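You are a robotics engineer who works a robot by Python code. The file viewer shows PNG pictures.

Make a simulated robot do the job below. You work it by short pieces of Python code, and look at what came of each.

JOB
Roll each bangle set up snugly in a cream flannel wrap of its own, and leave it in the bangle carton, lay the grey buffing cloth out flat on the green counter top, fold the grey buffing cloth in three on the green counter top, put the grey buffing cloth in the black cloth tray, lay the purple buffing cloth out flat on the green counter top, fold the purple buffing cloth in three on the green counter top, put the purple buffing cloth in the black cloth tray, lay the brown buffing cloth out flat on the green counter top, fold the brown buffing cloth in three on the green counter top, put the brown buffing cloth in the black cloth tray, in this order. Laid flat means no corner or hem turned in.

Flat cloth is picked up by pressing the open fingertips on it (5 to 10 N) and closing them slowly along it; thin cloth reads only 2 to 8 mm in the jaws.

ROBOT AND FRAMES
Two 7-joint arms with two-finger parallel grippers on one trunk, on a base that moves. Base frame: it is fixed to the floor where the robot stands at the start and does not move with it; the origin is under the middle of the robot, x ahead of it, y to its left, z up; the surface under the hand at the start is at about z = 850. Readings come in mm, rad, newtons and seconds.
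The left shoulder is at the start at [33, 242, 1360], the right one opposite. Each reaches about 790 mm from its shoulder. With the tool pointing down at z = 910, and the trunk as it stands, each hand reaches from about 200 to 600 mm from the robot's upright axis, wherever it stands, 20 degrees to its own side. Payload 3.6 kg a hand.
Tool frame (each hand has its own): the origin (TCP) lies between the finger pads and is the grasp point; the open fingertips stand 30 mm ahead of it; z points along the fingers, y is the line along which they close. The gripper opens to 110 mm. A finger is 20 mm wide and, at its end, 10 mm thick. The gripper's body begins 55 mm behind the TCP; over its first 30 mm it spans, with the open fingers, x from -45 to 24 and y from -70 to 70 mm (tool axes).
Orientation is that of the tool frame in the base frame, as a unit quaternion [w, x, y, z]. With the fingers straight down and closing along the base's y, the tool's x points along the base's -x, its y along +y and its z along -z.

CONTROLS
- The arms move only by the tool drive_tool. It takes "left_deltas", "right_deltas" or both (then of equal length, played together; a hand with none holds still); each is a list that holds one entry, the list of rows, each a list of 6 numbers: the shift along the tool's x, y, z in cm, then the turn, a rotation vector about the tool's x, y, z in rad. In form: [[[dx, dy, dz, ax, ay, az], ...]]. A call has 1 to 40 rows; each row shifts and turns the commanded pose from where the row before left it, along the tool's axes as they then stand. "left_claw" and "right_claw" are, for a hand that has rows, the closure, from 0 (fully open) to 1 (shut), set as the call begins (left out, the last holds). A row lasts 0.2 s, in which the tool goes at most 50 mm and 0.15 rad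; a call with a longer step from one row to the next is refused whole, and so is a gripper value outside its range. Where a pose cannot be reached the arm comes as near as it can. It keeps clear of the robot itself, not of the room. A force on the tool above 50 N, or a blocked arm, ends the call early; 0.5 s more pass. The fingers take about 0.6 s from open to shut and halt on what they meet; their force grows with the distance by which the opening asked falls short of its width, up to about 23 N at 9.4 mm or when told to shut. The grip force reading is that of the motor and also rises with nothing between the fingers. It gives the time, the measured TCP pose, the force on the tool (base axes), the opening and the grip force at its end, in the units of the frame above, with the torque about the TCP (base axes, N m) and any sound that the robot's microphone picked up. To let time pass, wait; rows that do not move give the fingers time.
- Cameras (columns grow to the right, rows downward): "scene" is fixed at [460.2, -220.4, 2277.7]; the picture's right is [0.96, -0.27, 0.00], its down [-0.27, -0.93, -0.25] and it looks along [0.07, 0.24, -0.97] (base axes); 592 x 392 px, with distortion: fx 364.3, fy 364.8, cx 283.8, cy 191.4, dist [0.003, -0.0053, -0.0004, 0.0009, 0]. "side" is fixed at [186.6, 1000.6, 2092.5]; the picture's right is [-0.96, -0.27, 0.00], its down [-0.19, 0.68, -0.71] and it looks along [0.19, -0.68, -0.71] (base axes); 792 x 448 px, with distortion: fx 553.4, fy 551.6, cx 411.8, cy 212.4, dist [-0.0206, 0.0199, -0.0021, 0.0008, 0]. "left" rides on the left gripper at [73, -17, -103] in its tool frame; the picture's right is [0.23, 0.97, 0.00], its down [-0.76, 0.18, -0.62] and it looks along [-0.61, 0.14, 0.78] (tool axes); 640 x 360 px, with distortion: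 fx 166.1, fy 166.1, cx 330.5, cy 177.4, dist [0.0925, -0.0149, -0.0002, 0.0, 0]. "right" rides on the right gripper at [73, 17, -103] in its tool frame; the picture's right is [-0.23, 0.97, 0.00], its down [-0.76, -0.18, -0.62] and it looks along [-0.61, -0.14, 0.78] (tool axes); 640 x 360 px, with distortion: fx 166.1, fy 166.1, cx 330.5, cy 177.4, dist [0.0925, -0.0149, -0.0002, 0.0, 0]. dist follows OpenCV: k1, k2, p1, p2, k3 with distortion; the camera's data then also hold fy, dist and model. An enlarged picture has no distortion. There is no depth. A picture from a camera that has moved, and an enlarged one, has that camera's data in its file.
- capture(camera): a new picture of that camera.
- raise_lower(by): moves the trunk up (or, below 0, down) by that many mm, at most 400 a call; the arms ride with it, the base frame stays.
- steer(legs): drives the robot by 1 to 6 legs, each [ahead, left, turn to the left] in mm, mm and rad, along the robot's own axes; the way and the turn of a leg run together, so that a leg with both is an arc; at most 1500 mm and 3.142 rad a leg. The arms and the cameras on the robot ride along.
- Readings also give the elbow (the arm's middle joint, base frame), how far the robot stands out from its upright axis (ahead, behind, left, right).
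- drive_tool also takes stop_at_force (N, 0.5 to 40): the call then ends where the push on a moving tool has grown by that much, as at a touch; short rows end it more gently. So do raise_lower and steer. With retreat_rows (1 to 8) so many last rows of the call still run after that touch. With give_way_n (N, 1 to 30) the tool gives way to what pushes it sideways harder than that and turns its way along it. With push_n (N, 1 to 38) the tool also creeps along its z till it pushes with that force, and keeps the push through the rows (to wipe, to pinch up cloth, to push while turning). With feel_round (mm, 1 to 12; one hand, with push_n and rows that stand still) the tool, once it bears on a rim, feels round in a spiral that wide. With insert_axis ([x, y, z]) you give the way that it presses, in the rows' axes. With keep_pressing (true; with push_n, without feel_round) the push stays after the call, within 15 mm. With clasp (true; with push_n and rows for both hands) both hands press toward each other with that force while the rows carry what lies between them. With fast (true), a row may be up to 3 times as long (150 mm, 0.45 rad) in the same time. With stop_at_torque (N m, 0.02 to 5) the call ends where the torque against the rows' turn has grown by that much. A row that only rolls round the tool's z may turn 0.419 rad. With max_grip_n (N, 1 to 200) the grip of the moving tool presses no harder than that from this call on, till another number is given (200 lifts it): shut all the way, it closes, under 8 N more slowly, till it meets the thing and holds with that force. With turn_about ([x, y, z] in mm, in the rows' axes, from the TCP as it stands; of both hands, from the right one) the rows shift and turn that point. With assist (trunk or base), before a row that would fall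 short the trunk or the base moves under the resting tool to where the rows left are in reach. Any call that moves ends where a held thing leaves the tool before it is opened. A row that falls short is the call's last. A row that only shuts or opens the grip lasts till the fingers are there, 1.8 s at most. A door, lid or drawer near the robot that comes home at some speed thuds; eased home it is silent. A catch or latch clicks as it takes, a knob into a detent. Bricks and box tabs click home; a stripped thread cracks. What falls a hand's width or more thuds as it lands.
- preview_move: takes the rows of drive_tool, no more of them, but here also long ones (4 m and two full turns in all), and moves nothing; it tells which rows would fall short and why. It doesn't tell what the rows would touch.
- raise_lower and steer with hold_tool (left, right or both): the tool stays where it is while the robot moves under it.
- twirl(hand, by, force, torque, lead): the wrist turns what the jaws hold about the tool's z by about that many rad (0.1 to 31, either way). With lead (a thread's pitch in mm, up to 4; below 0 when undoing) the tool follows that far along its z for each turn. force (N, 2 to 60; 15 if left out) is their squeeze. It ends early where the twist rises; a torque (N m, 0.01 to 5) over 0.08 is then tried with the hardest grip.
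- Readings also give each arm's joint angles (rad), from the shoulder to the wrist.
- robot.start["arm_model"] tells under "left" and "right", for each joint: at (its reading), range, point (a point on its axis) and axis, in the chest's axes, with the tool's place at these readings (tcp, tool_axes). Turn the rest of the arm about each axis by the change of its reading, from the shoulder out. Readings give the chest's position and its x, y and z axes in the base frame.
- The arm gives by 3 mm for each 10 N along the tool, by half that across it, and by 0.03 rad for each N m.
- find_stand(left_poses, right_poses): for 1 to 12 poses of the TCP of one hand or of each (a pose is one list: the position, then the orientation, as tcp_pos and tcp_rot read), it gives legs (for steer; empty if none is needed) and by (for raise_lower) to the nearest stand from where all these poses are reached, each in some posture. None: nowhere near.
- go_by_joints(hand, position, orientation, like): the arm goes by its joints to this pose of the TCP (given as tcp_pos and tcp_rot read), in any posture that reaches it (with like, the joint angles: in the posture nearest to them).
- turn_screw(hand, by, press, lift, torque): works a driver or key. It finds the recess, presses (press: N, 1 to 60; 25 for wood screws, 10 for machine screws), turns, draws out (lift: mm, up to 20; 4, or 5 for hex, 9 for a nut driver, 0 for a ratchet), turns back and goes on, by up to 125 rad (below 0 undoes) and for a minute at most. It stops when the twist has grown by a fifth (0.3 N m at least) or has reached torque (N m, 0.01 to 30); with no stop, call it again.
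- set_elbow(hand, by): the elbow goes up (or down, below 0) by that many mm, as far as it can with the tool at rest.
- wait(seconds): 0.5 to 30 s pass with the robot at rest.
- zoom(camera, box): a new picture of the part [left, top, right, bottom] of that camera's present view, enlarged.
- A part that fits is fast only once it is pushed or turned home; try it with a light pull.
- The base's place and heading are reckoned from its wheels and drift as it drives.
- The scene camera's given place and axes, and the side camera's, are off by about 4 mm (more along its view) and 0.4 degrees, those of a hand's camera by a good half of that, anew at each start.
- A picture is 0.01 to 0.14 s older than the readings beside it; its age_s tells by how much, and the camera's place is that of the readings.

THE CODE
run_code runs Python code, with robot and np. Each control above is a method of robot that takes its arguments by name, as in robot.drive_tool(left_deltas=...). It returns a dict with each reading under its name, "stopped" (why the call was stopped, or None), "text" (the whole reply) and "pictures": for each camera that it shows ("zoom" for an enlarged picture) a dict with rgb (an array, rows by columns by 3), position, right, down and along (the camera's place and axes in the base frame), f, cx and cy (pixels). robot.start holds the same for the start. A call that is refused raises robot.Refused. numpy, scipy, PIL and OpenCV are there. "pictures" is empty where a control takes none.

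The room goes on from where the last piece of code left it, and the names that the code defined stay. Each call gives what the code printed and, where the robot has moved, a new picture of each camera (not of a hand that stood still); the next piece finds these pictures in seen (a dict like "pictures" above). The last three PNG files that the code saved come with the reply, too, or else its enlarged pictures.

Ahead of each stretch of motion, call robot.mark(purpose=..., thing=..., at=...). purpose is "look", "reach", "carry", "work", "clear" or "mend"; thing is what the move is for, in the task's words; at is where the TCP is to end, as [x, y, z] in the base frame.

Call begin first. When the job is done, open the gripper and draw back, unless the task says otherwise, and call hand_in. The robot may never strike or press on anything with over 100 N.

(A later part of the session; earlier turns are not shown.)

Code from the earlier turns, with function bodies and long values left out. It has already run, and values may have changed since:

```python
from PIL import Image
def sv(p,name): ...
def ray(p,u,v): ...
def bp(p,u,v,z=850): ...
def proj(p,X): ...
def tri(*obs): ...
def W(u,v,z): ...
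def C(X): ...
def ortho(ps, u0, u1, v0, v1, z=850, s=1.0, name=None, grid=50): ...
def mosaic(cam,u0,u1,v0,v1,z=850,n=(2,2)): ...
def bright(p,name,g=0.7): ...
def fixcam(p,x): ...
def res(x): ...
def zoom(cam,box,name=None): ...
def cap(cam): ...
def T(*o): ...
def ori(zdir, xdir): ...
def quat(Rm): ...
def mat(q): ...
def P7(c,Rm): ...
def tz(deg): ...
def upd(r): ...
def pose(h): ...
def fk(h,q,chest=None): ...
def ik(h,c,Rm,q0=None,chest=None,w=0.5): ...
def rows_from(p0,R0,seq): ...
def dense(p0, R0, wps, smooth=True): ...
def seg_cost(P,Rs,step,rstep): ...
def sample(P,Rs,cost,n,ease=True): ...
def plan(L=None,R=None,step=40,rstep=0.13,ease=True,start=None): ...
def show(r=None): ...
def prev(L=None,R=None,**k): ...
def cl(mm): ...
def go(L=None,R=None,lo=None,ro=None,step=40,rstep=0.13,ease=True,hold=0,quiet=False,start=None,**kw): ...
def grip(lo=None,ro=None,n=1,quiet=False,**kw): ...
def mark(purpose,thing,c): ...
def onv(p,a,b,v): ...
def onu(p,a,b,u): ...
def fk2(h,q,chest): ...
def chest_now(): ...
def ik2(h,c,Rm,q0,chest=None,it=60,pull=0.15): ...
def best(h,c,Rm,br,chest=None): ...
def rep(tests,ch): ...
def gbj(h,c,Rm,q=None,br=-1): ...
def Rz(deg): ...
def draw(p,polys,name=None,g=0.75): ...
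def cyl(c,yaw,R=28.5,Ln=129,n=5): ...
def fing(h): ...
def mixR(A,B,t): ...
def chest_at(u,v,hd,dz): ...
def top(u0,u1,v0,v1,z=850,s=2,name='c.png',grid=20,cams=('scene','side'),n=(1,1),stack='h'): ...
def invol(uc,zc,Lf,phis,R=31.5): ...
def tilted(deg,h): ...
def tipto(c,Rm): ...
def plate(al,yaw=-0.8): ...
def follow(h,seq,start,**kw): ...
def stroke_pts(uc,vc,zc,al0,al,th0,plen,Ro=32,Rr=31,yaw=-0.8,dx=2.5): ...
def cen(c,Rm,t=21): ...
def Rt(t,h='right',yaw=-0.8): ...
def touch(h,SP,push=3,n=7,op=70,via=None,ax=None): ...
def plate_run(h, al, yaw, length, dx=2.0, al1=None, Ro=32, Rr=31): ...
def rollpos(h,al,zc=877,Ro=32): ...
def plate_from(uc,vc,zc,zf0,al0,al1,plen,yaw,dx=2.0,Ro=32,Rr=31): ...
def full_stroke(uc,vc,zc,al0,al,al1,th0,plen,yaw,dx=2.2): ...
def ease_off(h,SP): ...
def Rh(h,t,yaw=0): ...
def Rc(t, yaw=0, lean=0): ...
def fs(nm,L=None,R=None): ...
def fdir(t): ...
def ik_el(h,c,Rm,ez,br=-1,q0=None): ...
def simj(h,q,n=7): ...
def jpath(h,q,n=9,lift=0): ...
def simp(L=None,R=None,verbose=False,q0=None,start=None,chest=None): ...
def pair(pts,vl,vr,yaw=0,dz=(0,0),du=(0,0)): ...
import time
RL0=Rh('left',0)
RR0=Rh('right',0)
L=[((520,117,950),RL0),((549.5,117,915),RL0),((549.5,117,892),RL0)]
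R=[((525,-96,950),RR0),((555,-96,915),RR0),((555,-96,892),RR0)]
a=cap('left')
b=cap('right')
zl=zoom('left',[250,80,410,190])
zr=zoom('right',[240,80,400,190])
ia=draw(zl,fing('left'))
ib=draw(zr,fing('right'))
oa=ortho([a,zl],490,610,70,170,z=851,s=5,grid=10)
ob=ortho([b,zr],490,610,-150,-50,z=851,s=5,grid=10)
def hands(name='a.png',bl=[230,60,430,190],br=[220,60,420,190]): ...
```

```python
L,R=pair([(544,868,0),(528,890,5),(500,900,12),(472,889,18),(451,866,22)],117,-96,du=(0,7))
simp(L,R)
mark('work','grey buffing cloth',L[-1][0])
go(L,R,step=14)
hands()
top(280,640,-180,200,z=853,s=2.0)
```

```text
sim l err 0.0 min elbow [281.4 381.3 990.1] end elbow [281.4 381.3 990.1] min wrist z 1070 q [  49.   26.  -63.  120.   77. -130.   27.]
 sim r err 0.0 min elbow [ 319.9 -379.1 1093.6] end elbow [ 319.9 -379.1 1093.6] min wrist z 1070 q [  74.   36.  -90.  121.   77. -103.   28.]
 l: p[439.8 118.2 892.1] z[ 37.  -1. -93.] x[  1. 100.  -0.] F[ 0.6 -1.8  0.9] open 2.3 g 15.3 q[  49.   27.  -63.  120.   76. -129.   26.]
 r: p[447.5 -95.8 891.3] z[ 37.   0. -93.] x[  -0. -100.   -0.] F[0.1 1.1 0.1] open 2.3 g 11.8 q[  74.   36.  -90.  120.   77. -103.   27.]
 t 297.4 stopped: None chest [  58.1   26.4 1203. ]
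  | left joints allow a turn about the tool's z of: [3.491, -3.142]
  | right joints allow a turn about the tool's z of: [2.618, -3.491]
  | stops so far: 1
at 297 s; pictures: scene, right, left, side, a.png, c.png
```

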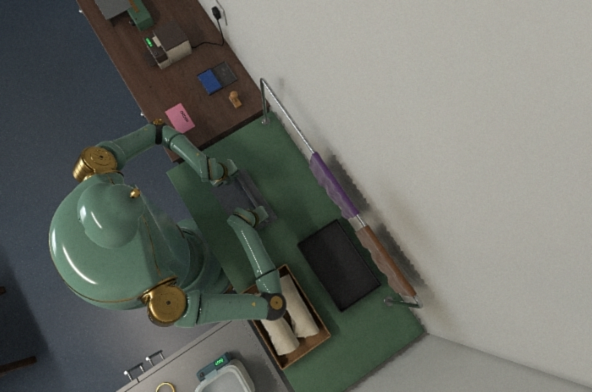

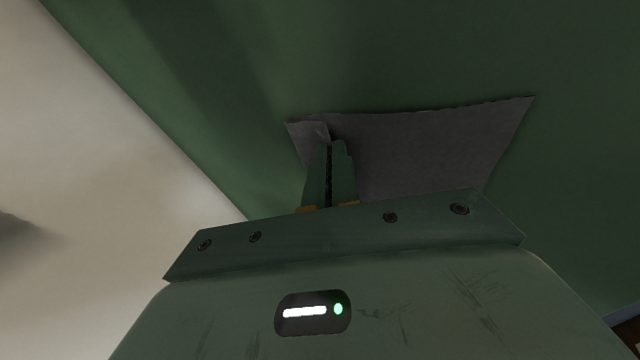

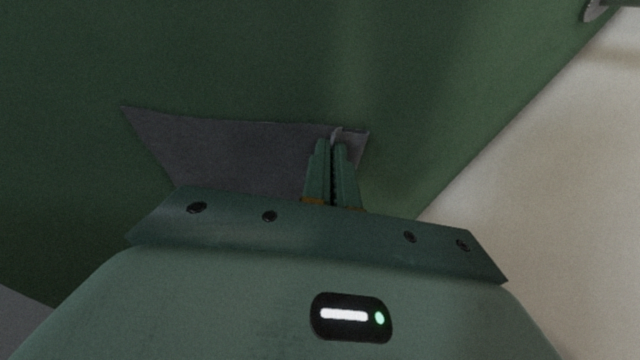

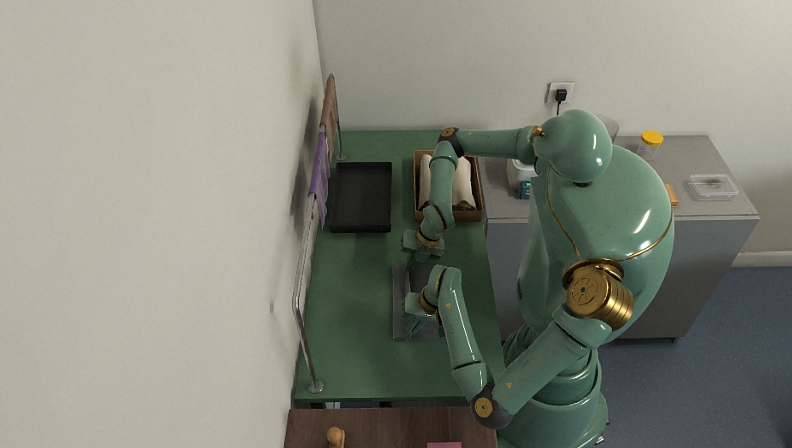

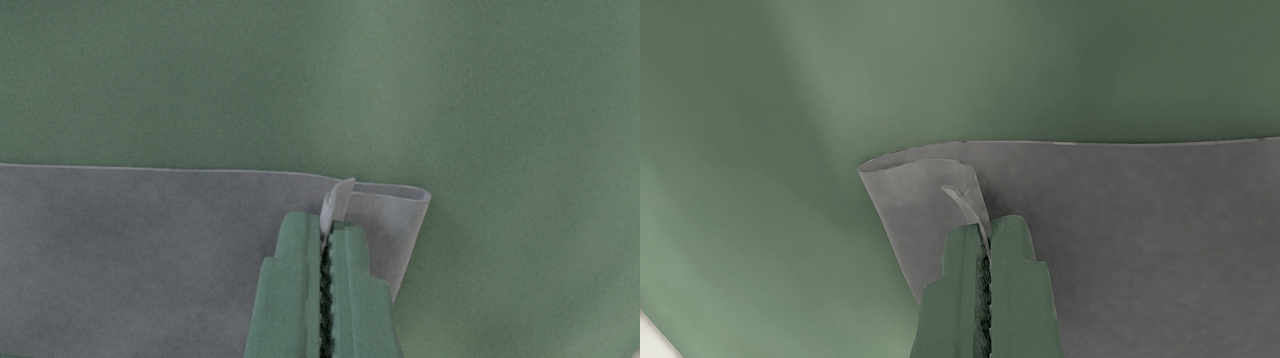

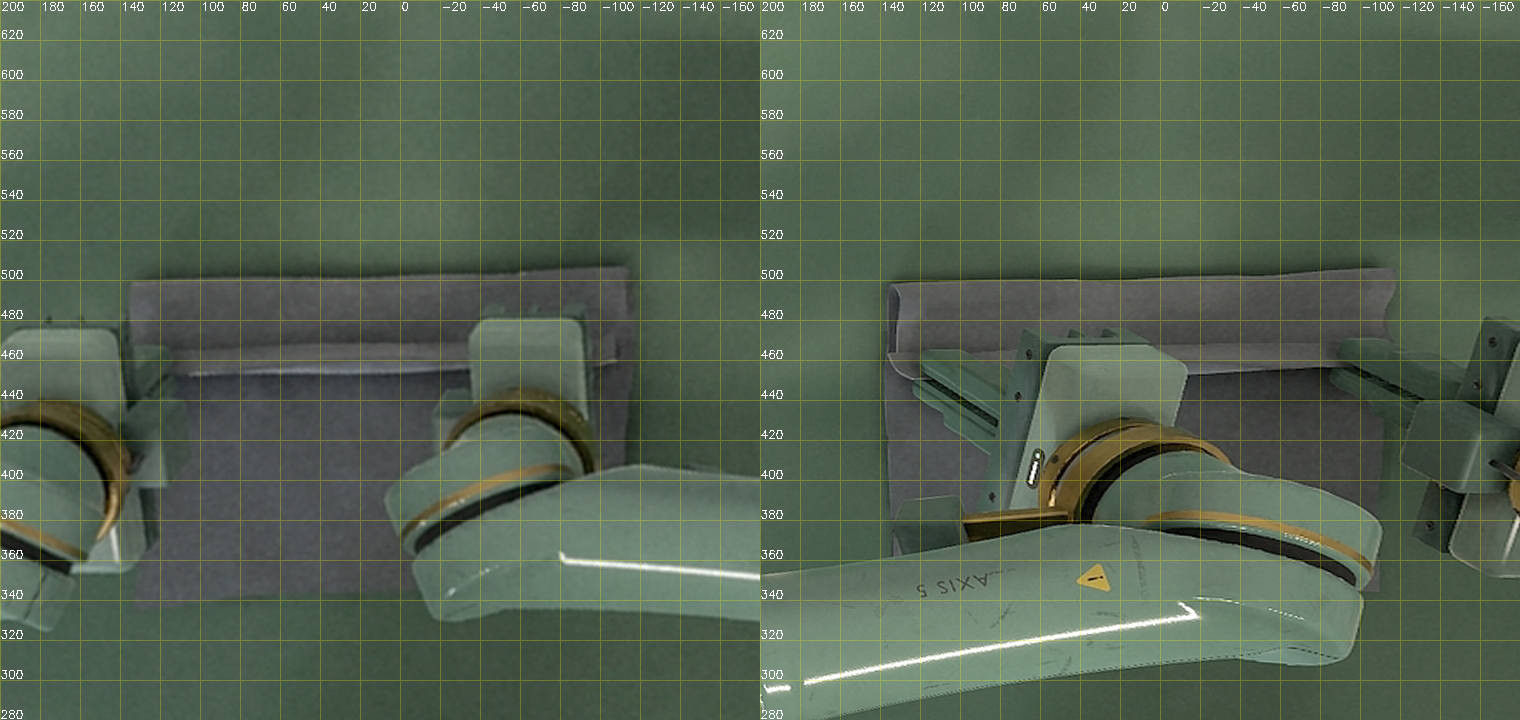

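```python
mark('clear','grey buffing cloth',(420,117,920))
grip(lo=24,ro=24,n=2)
hands()
z1=zoom('side',[375,300,455,350],'b.png')
top(320,540,-150,170,z=853,s=2.4)
```

```text
l: p[440.2 118.2 891.6] z[ 37.  -1. -93.] x[  1. 100.  -0.] F[ 0.4 -0.2  0.8] open 24.4 g 0.2 q[  49.   27.  -63.  120.   76. -128.   26.]
 r: p[446.8 -95.8 890.5] z[ 37.   0. -93.] x[   0. -100.   -0.] F[ 0.2 -0.6  0. ] open 24.4 g 0.1 q[  74.   36.  -90.  120.   77. -103.   28.]
 t 298.2 stopped: None chest [  58.2   26.2 1203. ]
  | left joints allow a turn about the tool's z of: [3.491, -3.142]
  | right joints allow a turn about the tool's z of: [2.618, -3.491]
  | stops so far: 1
at 298 s; pictures: scene, right, left, side, a.png, b.png, c.png
```

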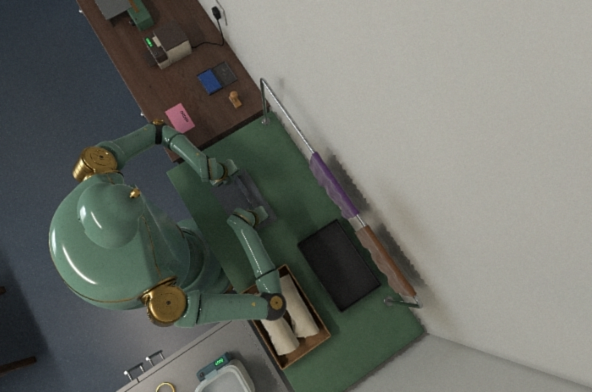

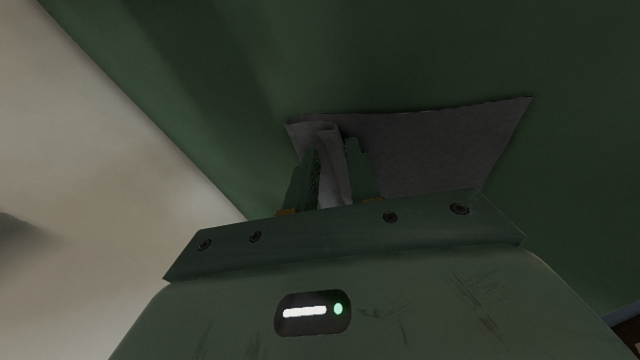

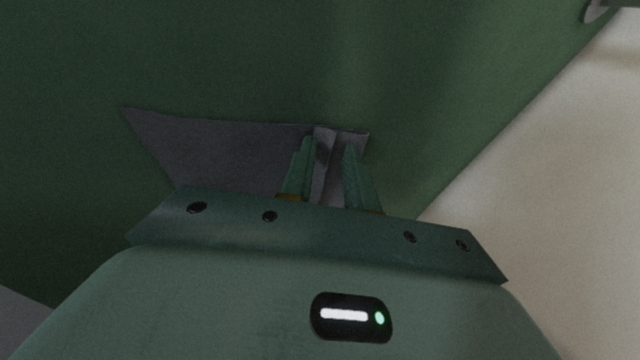

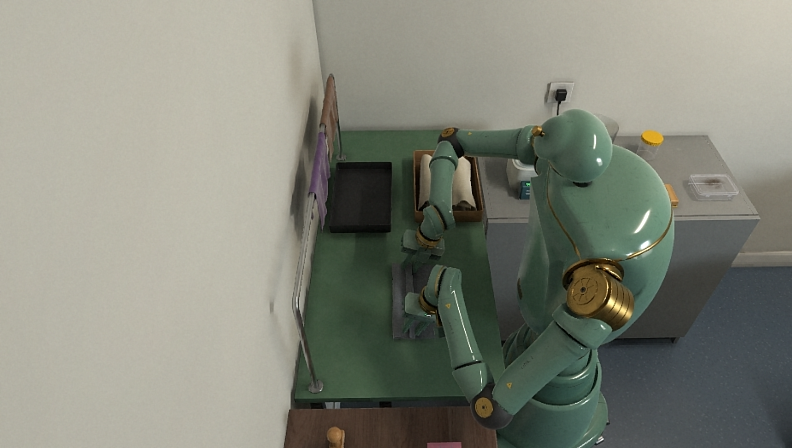

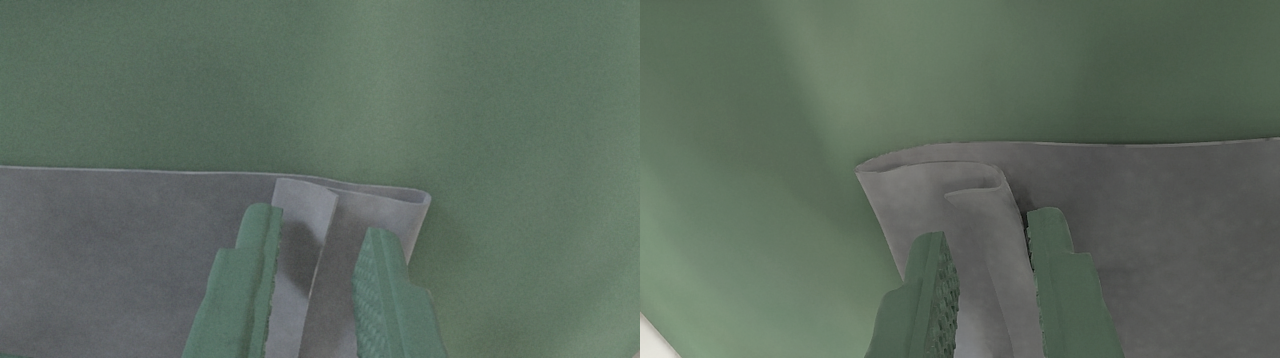

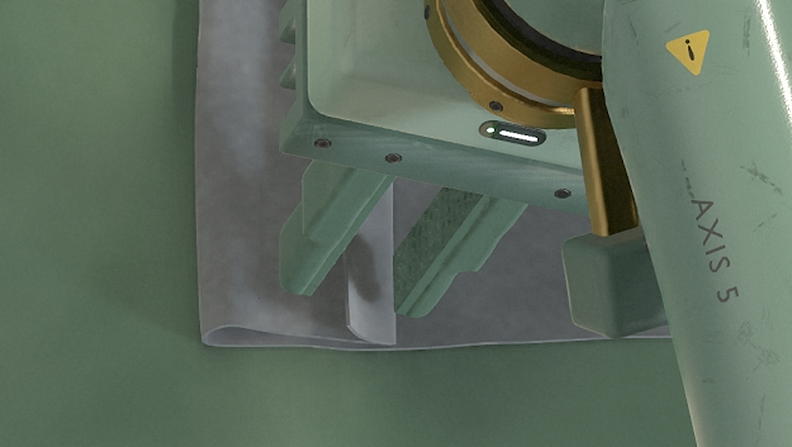

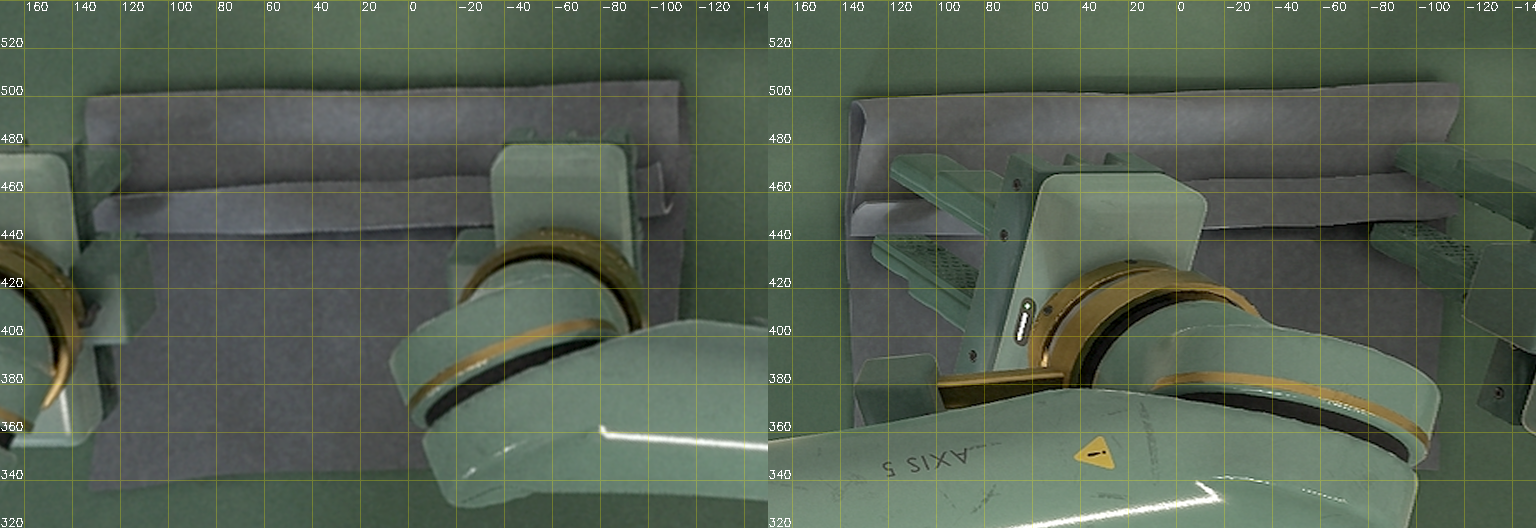

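```python
def edge(h,u,v,z,t,o,side=1):
    # pose with the inner tip edge of the far (side=1) or near (-1) finger at (u,v,z)
    a=np.radians(t);zz=np.array([np.sin(a),0,-np.cos(a)]);f=np.array([np.cos(a),0,np.sin(a)])
    return (np.array([u,v,z],float)-30*zz-side*o/2*f,Rh(h,t))
L=[edge('left',470,118,866,4,40),edge('left',465,118,854.5,-8,40),edge('left',440,118,854,-8,40),edge('left',412,118,854,-8,40)]
R=[edge('right',481,-96,866,4,40),edge('right',477,-96,854,-8,40),edge('right',448,-96,853.5,-8,40),edge('right',419,-96,853.5,-8,40)]
simp(L,R)
mark('work','grey buffing cloth',L[-1][0])
go(L,R,lo=40,ro=40,step=10)
hands()
z1=zoom('side',[375,300,455,350],'b.png')
top(320,540,-150,170,z=853,s=2.4)
```

```text
sim l err 0.0 min elbow [289.9 379.9 997.5] end elbow [ 311.3  380.1 1022.5] min wrist z 1075 q [  58.   26.  -66.  109.  115. -134.   34.]
 sim r err 0.0 min elbow [ 324.7 -375.4 1097.3] end elbow [ 333.9 -367.1 1108. ] min wrist z 1074 q [  78.   34.  -90.  109.  112. -105.   19.]
 l: p[396.3 117.2 885.7] z[-14.   0. -99.] x[ -1. 100.   0.] F[ 0.3 -0.2  0.7] open 40.4 g 0.0 q[  59.   27.  -67.  110.  115. -133.   34.]
 r: p[403.5 -96.2 885.5] z[-13.  -0. -99.] x[  -0. -100.    0.] F[ 0.5 -0.   0.1] open 40.4 g 0.1 q[  78.   34.  -90.  110.  112. -105.   19.]
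 t 300.9 stopped: None chest [  58.7   25.9 1201.8]
  | left joints allow a turn about the tool's z of: [3.84, -2.618]
  | right joints allow a turn about the tool's z of: [2.793, -3.665]
  | stops so far: 1
at 301 s; pictures: scene, right, left, side, a.png, b.png, c.png
```

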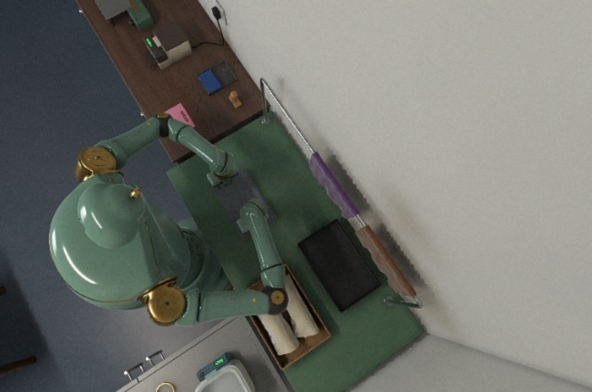

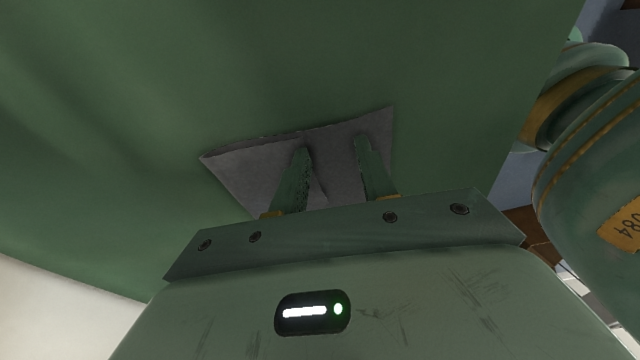

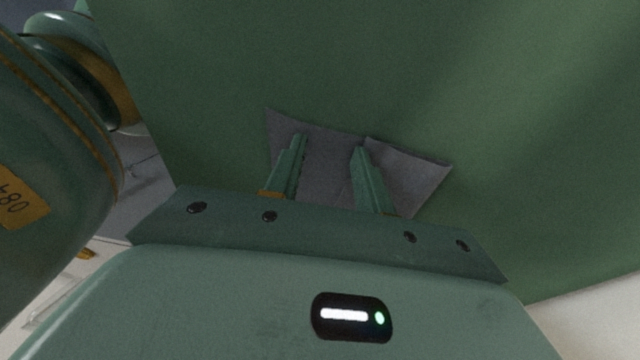

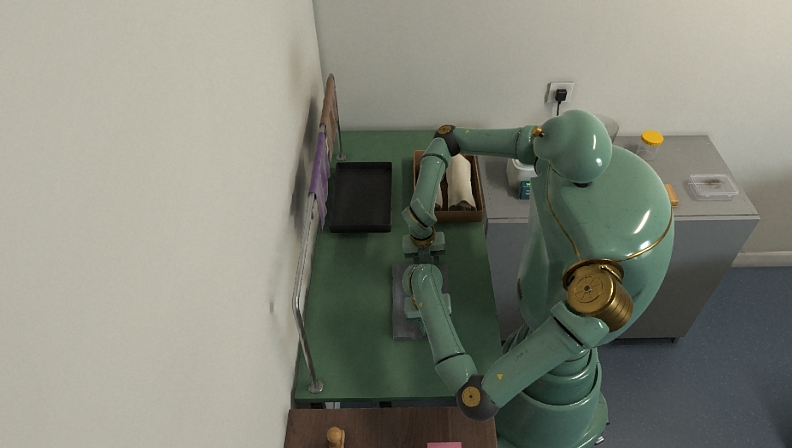

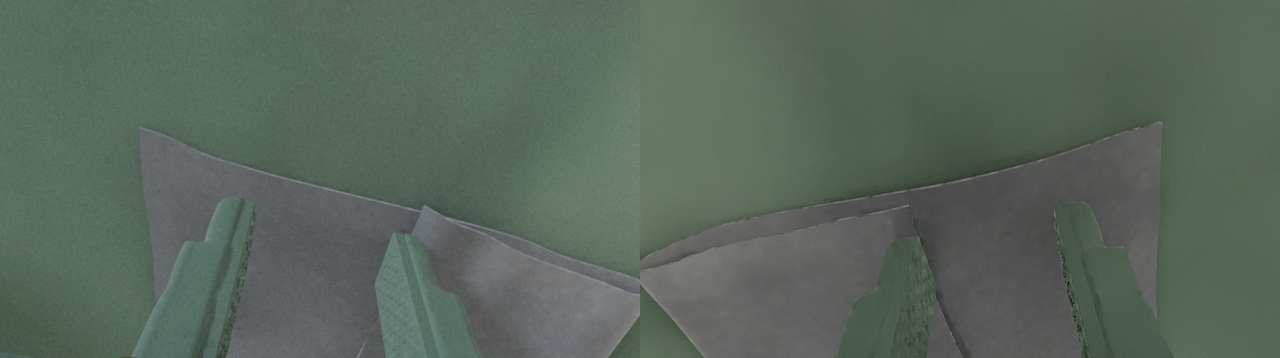

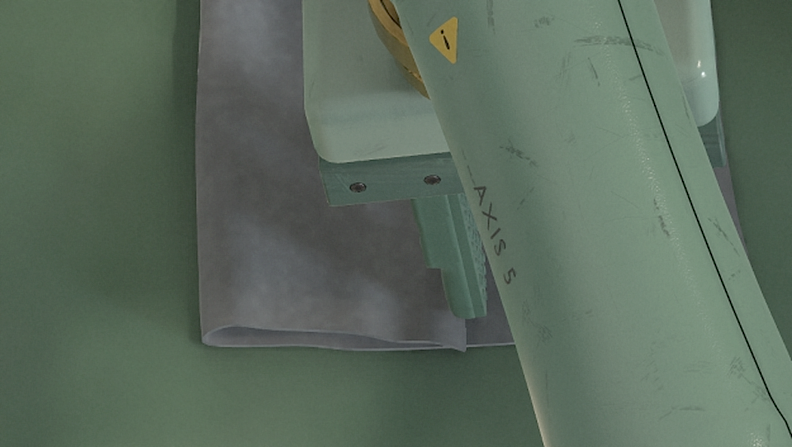

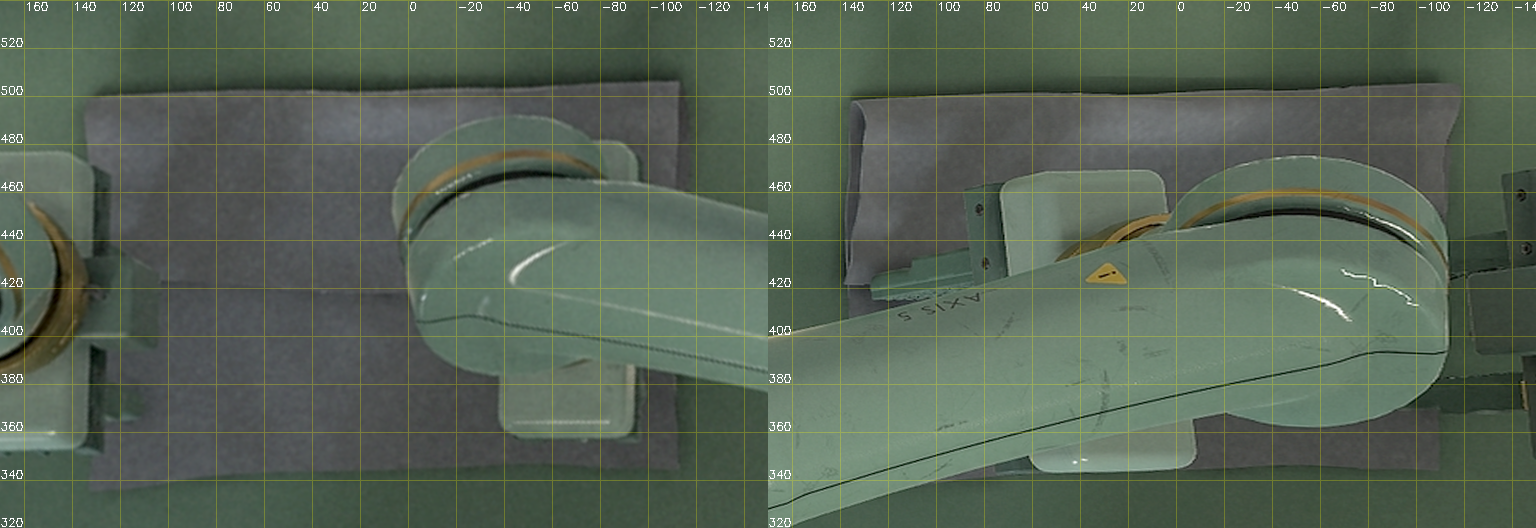

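```python
def handortho(u0,u1,vl,vr,z=851,s=4,name='a.png',w=50):
    os=[]
    for h,v in(('left',vl),('right',vr)):
        a=cap(h);q=proj(a,[W(x,y,z) for x in(u0,u1) for y in(v-w,v+w)])
        l,t=np.maximum(q.min(0)-3,0);r_,b=np.minimum(q.max(0)+3,[640,360])
        os.append(ortho([a,zoom(h,[l,t,r_,b])],u0,u1,v-w,v+w,z=z,s=s,grid=10))
    Image.fromarray(np.hstack(os)).save(name)
handortho(315,520,120,-100)
```

```text
at 301 s; pictures: a.png
```

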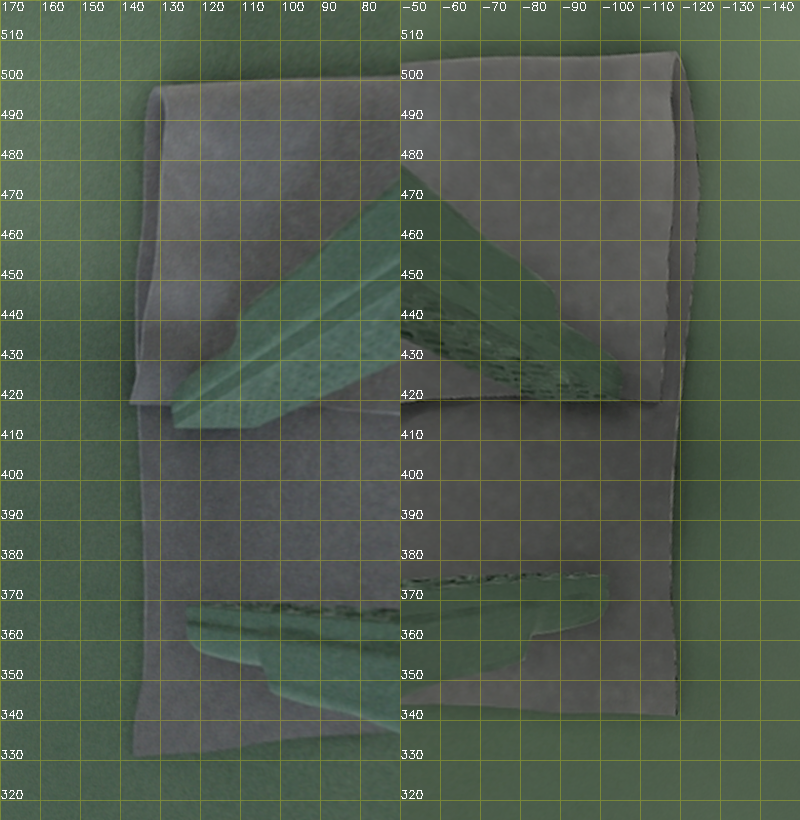

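```python
L=[((385,116,897),Rh('left',-5)),((356,115,895),RL0),((353,115,889),RL0)]
R=[((393,-97,897),Rh('right',-5)),((365,-97.5,895),RR0),((362,-97.5,889),RR0)]
simp(L,R)
mark('reach','grey buffing cloth',(353,115,879))
go(L,R,lo=28,ro=28,step=16,quiet=True)
go([((353,115,881),RL0)],[((362,-97.5,881),RR0)],step=7,hold=6,push_n=7)
r=grip(lo=0,ro=0,n=6,push_n=7,max_grip_n=200)
hands()
handortho(315,520,120,-100,name='b.png')
top(300,540,-150,170,z=853,s=2.4)
```

```text
sim l err 0.0 min elbow [ 301.9  393.3 1017.6] end elbow [ 301.9  393.3 1017.6] min wrist z 1079 q [  56.   29.  -71.  124.  107. -134.   44.]
 sim r err 0.0 min elbow [ 324.4 -383.3 1106.6] end elbow [ 324.4 -383.3 1106.6] min wrist z 1079 q [  78.   37.  -93.  124.  101. -105.   31.]
 l: p[352.8 115.  879.1] z[   0.   -0. -100.] x[  0. 100.  -0.] F[-1.2  0.8  7.8] open 28.3 g 0.0 q[  54.   29.  -71.  123.  104. -133.   42.]
 r: p[361.3 -97.9 879.3] z[   0.   -0. -100.] x[   0. -100.    0.] F[ 0.  -1.   6.6] open 28.3 g 0.0 q[  76.   37.  -94.  124.   99. -104.   30.]
 t 304.0 stopped: None chest [  57.5   26.  1202.8]
  | left joints allow a turn about the tool's z of: [3.84, -2.269]
  | right joints allow a turn about the tool's z of: [2.443, -3.491]
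  | stops so far: 1
 l: p[352.6 114.9 879.1] z[   0.    0. -100.] x[ -0. 100.   0.] F[ 0.3 -0.8  6.8] open 2.5 g 11.5 q[  54.   29.  -71.  123.  104. -133.   42.]
 r: p[361.7 -97.7 879.3] z[   0.   -1. -100.] x[   0. -100.    1.] F[-0.2 -0.8  6.9] open 2.6 g 9.7 q[  76.   37.  -94.  124.   99. -104.   30.]
 t 310.2 stopped: None chest [  57.6   25.8 1202.8]
  | left joints allow a turn about the tool's z of: [3.84, -2.269]
  | right joints allow a turn about the tool's z of: [2.443, -3.491]
  | stops so far: 1
at 310 s; pictures: scene, right, left, side, a.png, b.png, c.png
```

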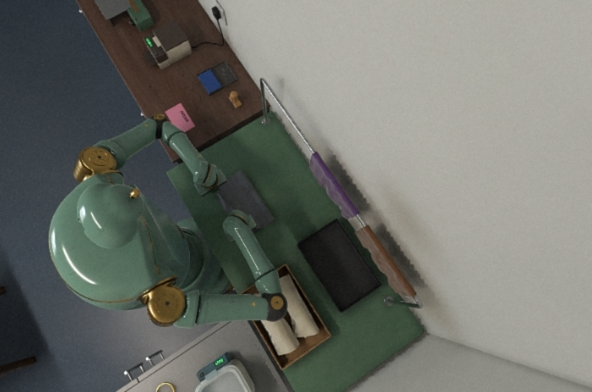

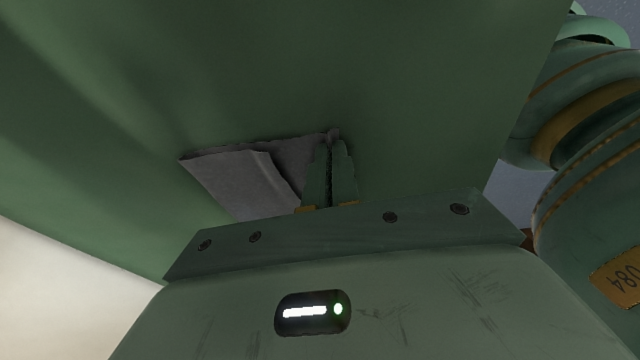

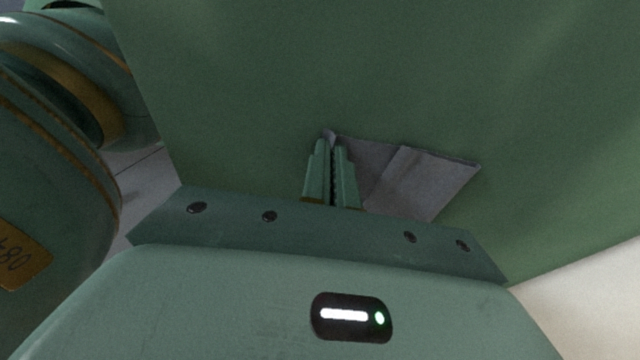

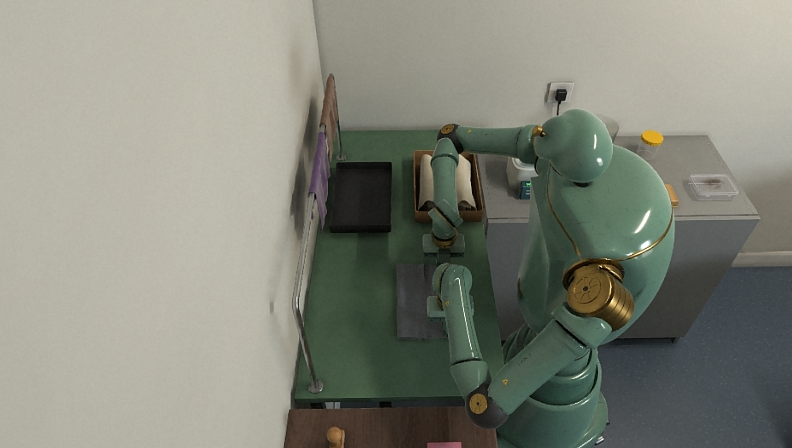

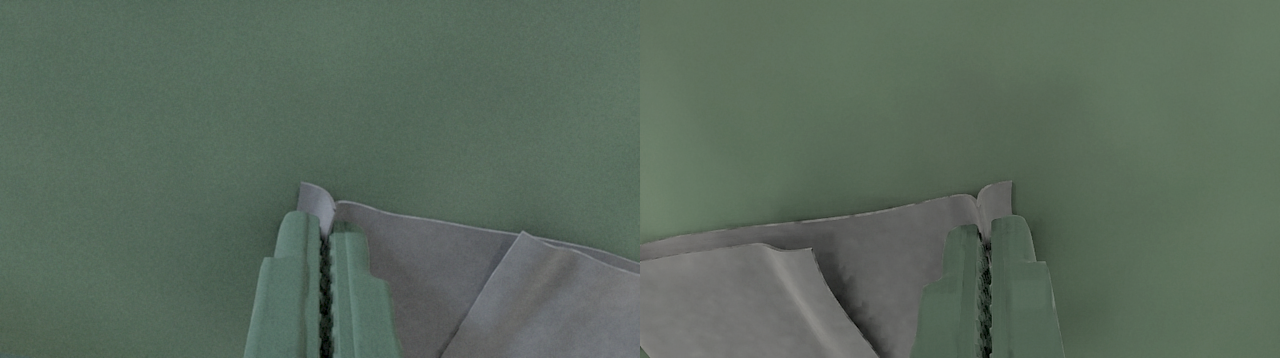

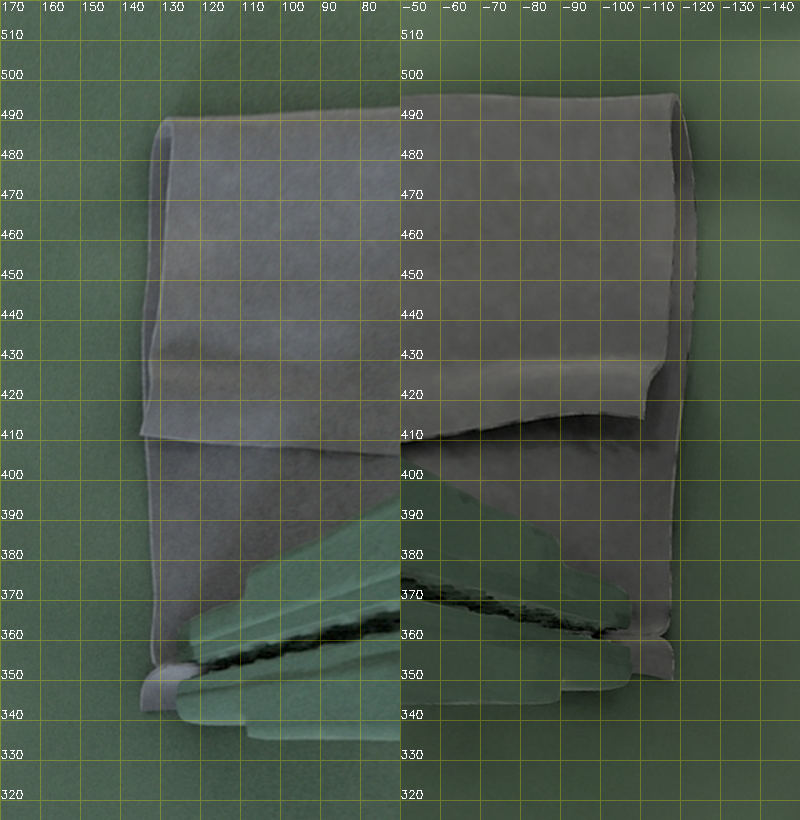

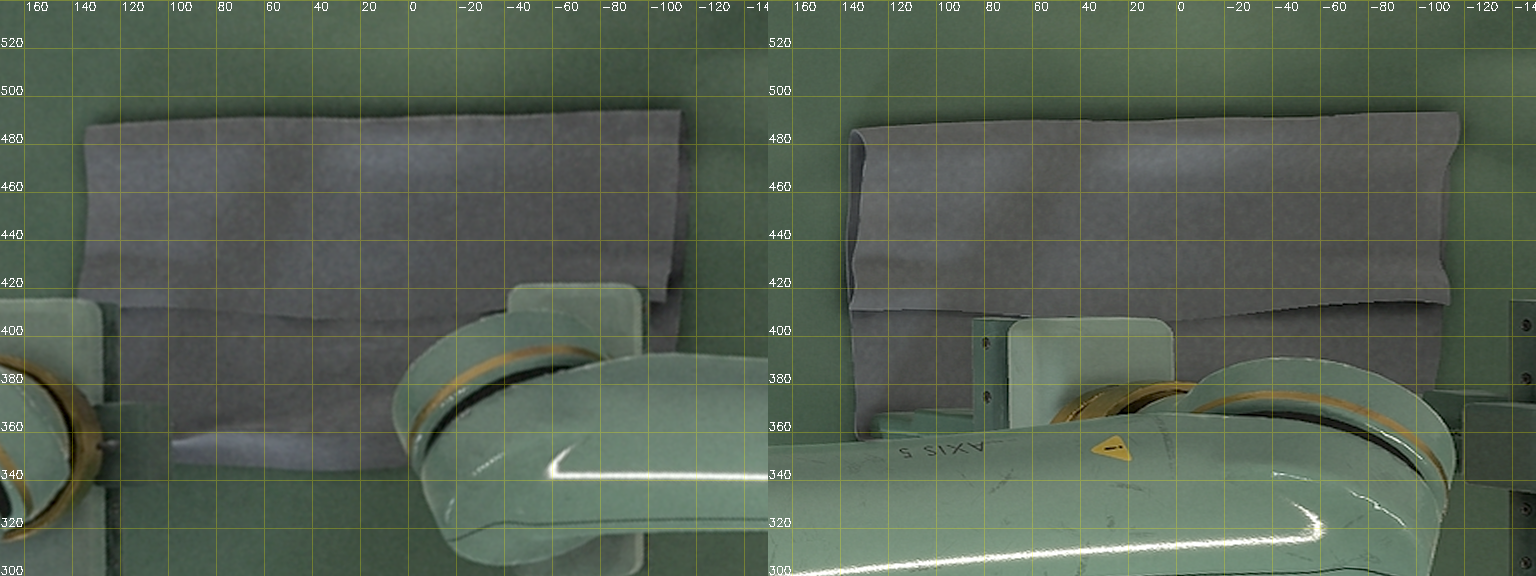

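```python
L,_=pair([(356,868,0),(372,893,-4),(402,905,-10),(430,893,-15),(452,869,-18)],115,-97.5)
_,R=pair([(365,868,0),(380,892,-4),(408,903,-10),(434,892,-15),(455,869,-18)],115,-97.5)
simp(L,R)
mark('work','grey buffing cloth',L[-1][0])
go(L,R,step=14)
hands('b.png')
handortho(380,520,120,-100,z=855,name='a.png')
top(340,540,-150,170,z=853,s=2.4)
```

```text
sim l err 0.0 min elbow [ 307.3  392.9 1026.7] end elbow [ 343.   342.4 1049.9] min wrist z 1078 q [  66.   19.  -65.   85.  127. -138.   23.]
 sim r err 0.0 min elbow [ 326.3 -382.9 1115.5] end elbow [ 355.9 -330.1 1121.1] min wrist z 1078 q [  82.   26.  -89.   86.  129. -112.    6.]
 l: p[461.3 114.5 894.4] z[-31.  -0. -95.] x[  0. 100.  -0.] F[ 0.1 -0.1  0.4] open 2.5 g 11.1 q[  66.   19.  -66.   85.  127. -137.   23.]
 r: p[463.9 -97.8 895. ] z[-31.  -0. -95.] x[   0. -100.   -0.] F[ 0.1 -0.1  0.4] open 2.6 g 9.8 q[  82.   27.  -90.   86.  128. -112.    6.]
 t 313.1 stopped: None chest [  58.4   26.  1202.6]
  | left joints allow a turn about the tool's z of: [3.665, -3.491]
  | right joints allow a turn about the tool's z of: [3.491, -3.665]
  | stops so far: 1
at 313 s; pictures: scene, right, left, side, b.png, a.png, c.png
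```

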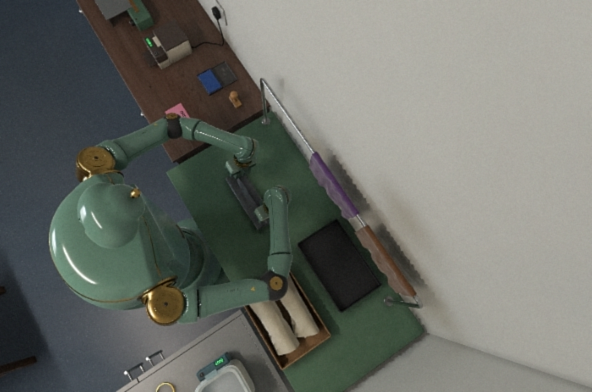

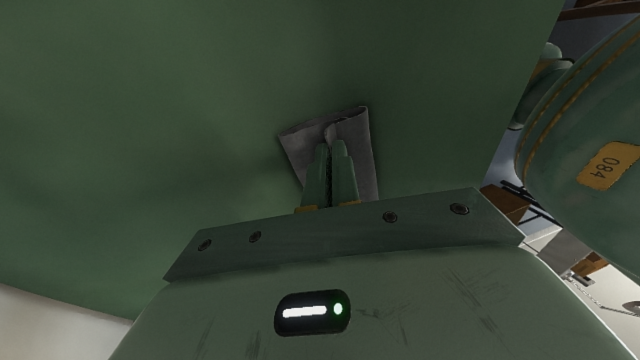

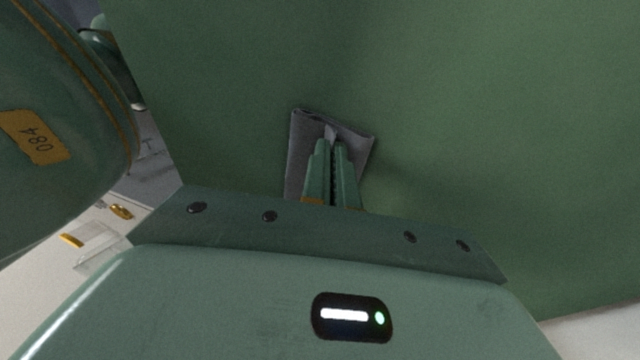

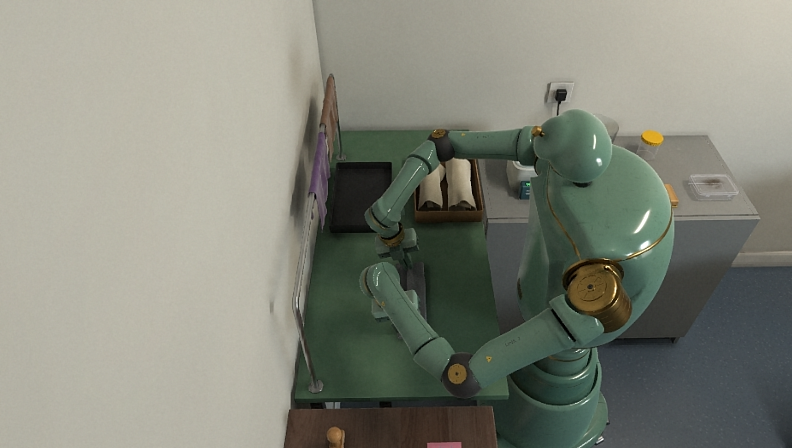

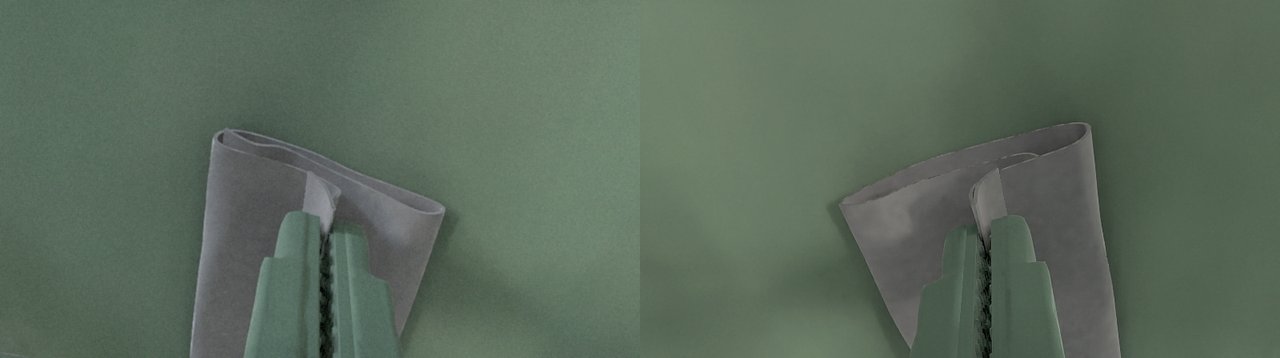

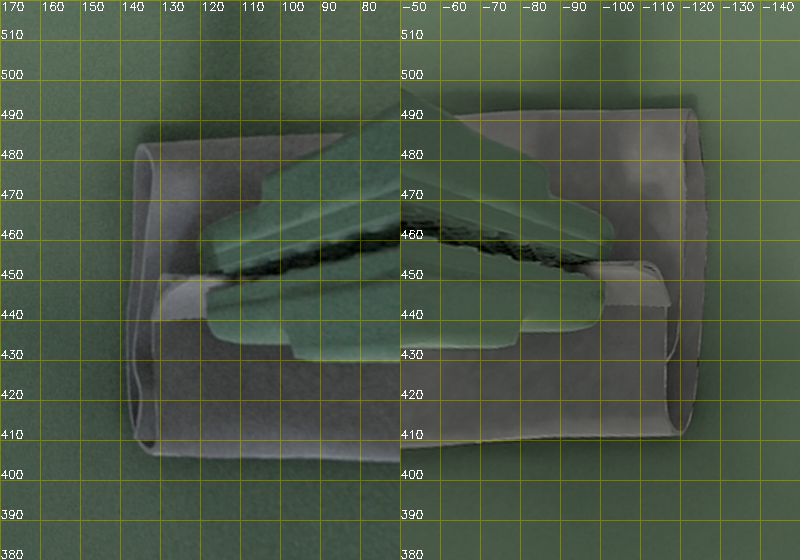

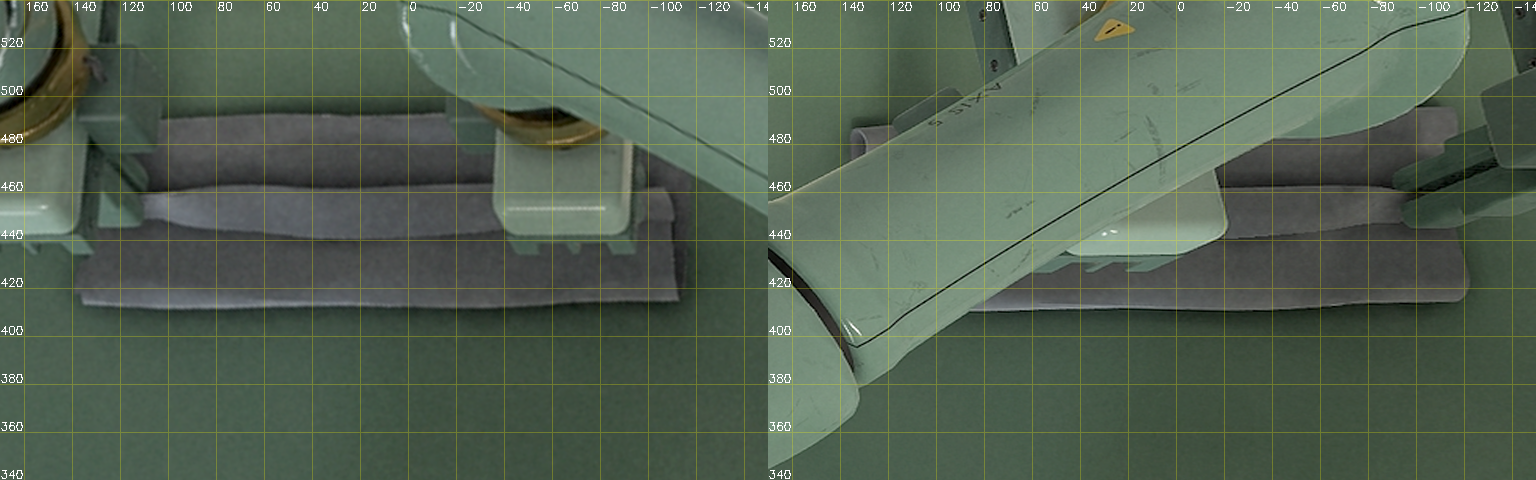

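```python
def brush(xl,xr,vl,vr,side,z,zr=None):
    # side=1: far finger brushes toward the robot; side=-1: near finger brushes away
    zr=z if zr is None else zr;s=side
    f=lambda h,x,v,z:[edge(h,x+s*20,v,z+12,s*4,40,s),edge(h,x+s*17,v,z+.5,-s*8,40,s),edge(h,x-s*11,v,z,-s*8,40,s),edge(h,x-s*39,v,z,-s*8,40,s)]
    return f('left',xl,vl,z),f('right',xr,vr,zr)
L,R=brush(452,455,115,-97.5,-1,856.5)
simp(L,R)
mark('work','grey buffing cloth',L[-1][0])
grip(lo=24,ro=24,n=2,quiet=True)
go(L,R,lo=40,ro=40,step=10)
hands('b.png')
handortho(380,520,120,-100,z=855,name='a.png')
top(340,540,-150,170,z=853,s=2.4)
```

```text
sim l err 0.0 min elbow [ 307.5  367.8 1010. ] end elbow [ 319.   347.2 1014.5] min wrist z 1077 q [  57.   20.  -58.   96.   91. -128.   14.]
 sim r err 0.0 min elbow [ 343.9 -349.5 1107.8] end elbow [ 343.9 -349.5 1107.8] min wrist z 1077 q [ 78.  30. -87.  97.  96. -99.   8.]
 l: p[506.5 115.4 888.7] z[ 14.  -0. -99.] x[ -0. 100.  -0.] F[-0.  -0.1  0.9] open 40.6 g 0.0 q[  57.   20.  -58.   96.   91. -128.   14.]
 r: p[509.5 -98.  889.2] z[ 14.   0. -99.] x[   0. -100.   -0.] F[ 0.2 -0.4  0. ] open 39.6 g 0.0 q[ 79.  30. -87.  97.  96. -99.   8.]
 t 317.0 stopped: None chest [  58.4   26.1 1202.3]
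  | left joints allow a turn about the tool's z of: [3.142, -2.618]
  | right joints allow a turn about the tool's z of: [2.793, -3.142]
  | stops so far: 1
at 317 s; pictures: scene, right, left, side, b.png, a.png, c.png
```

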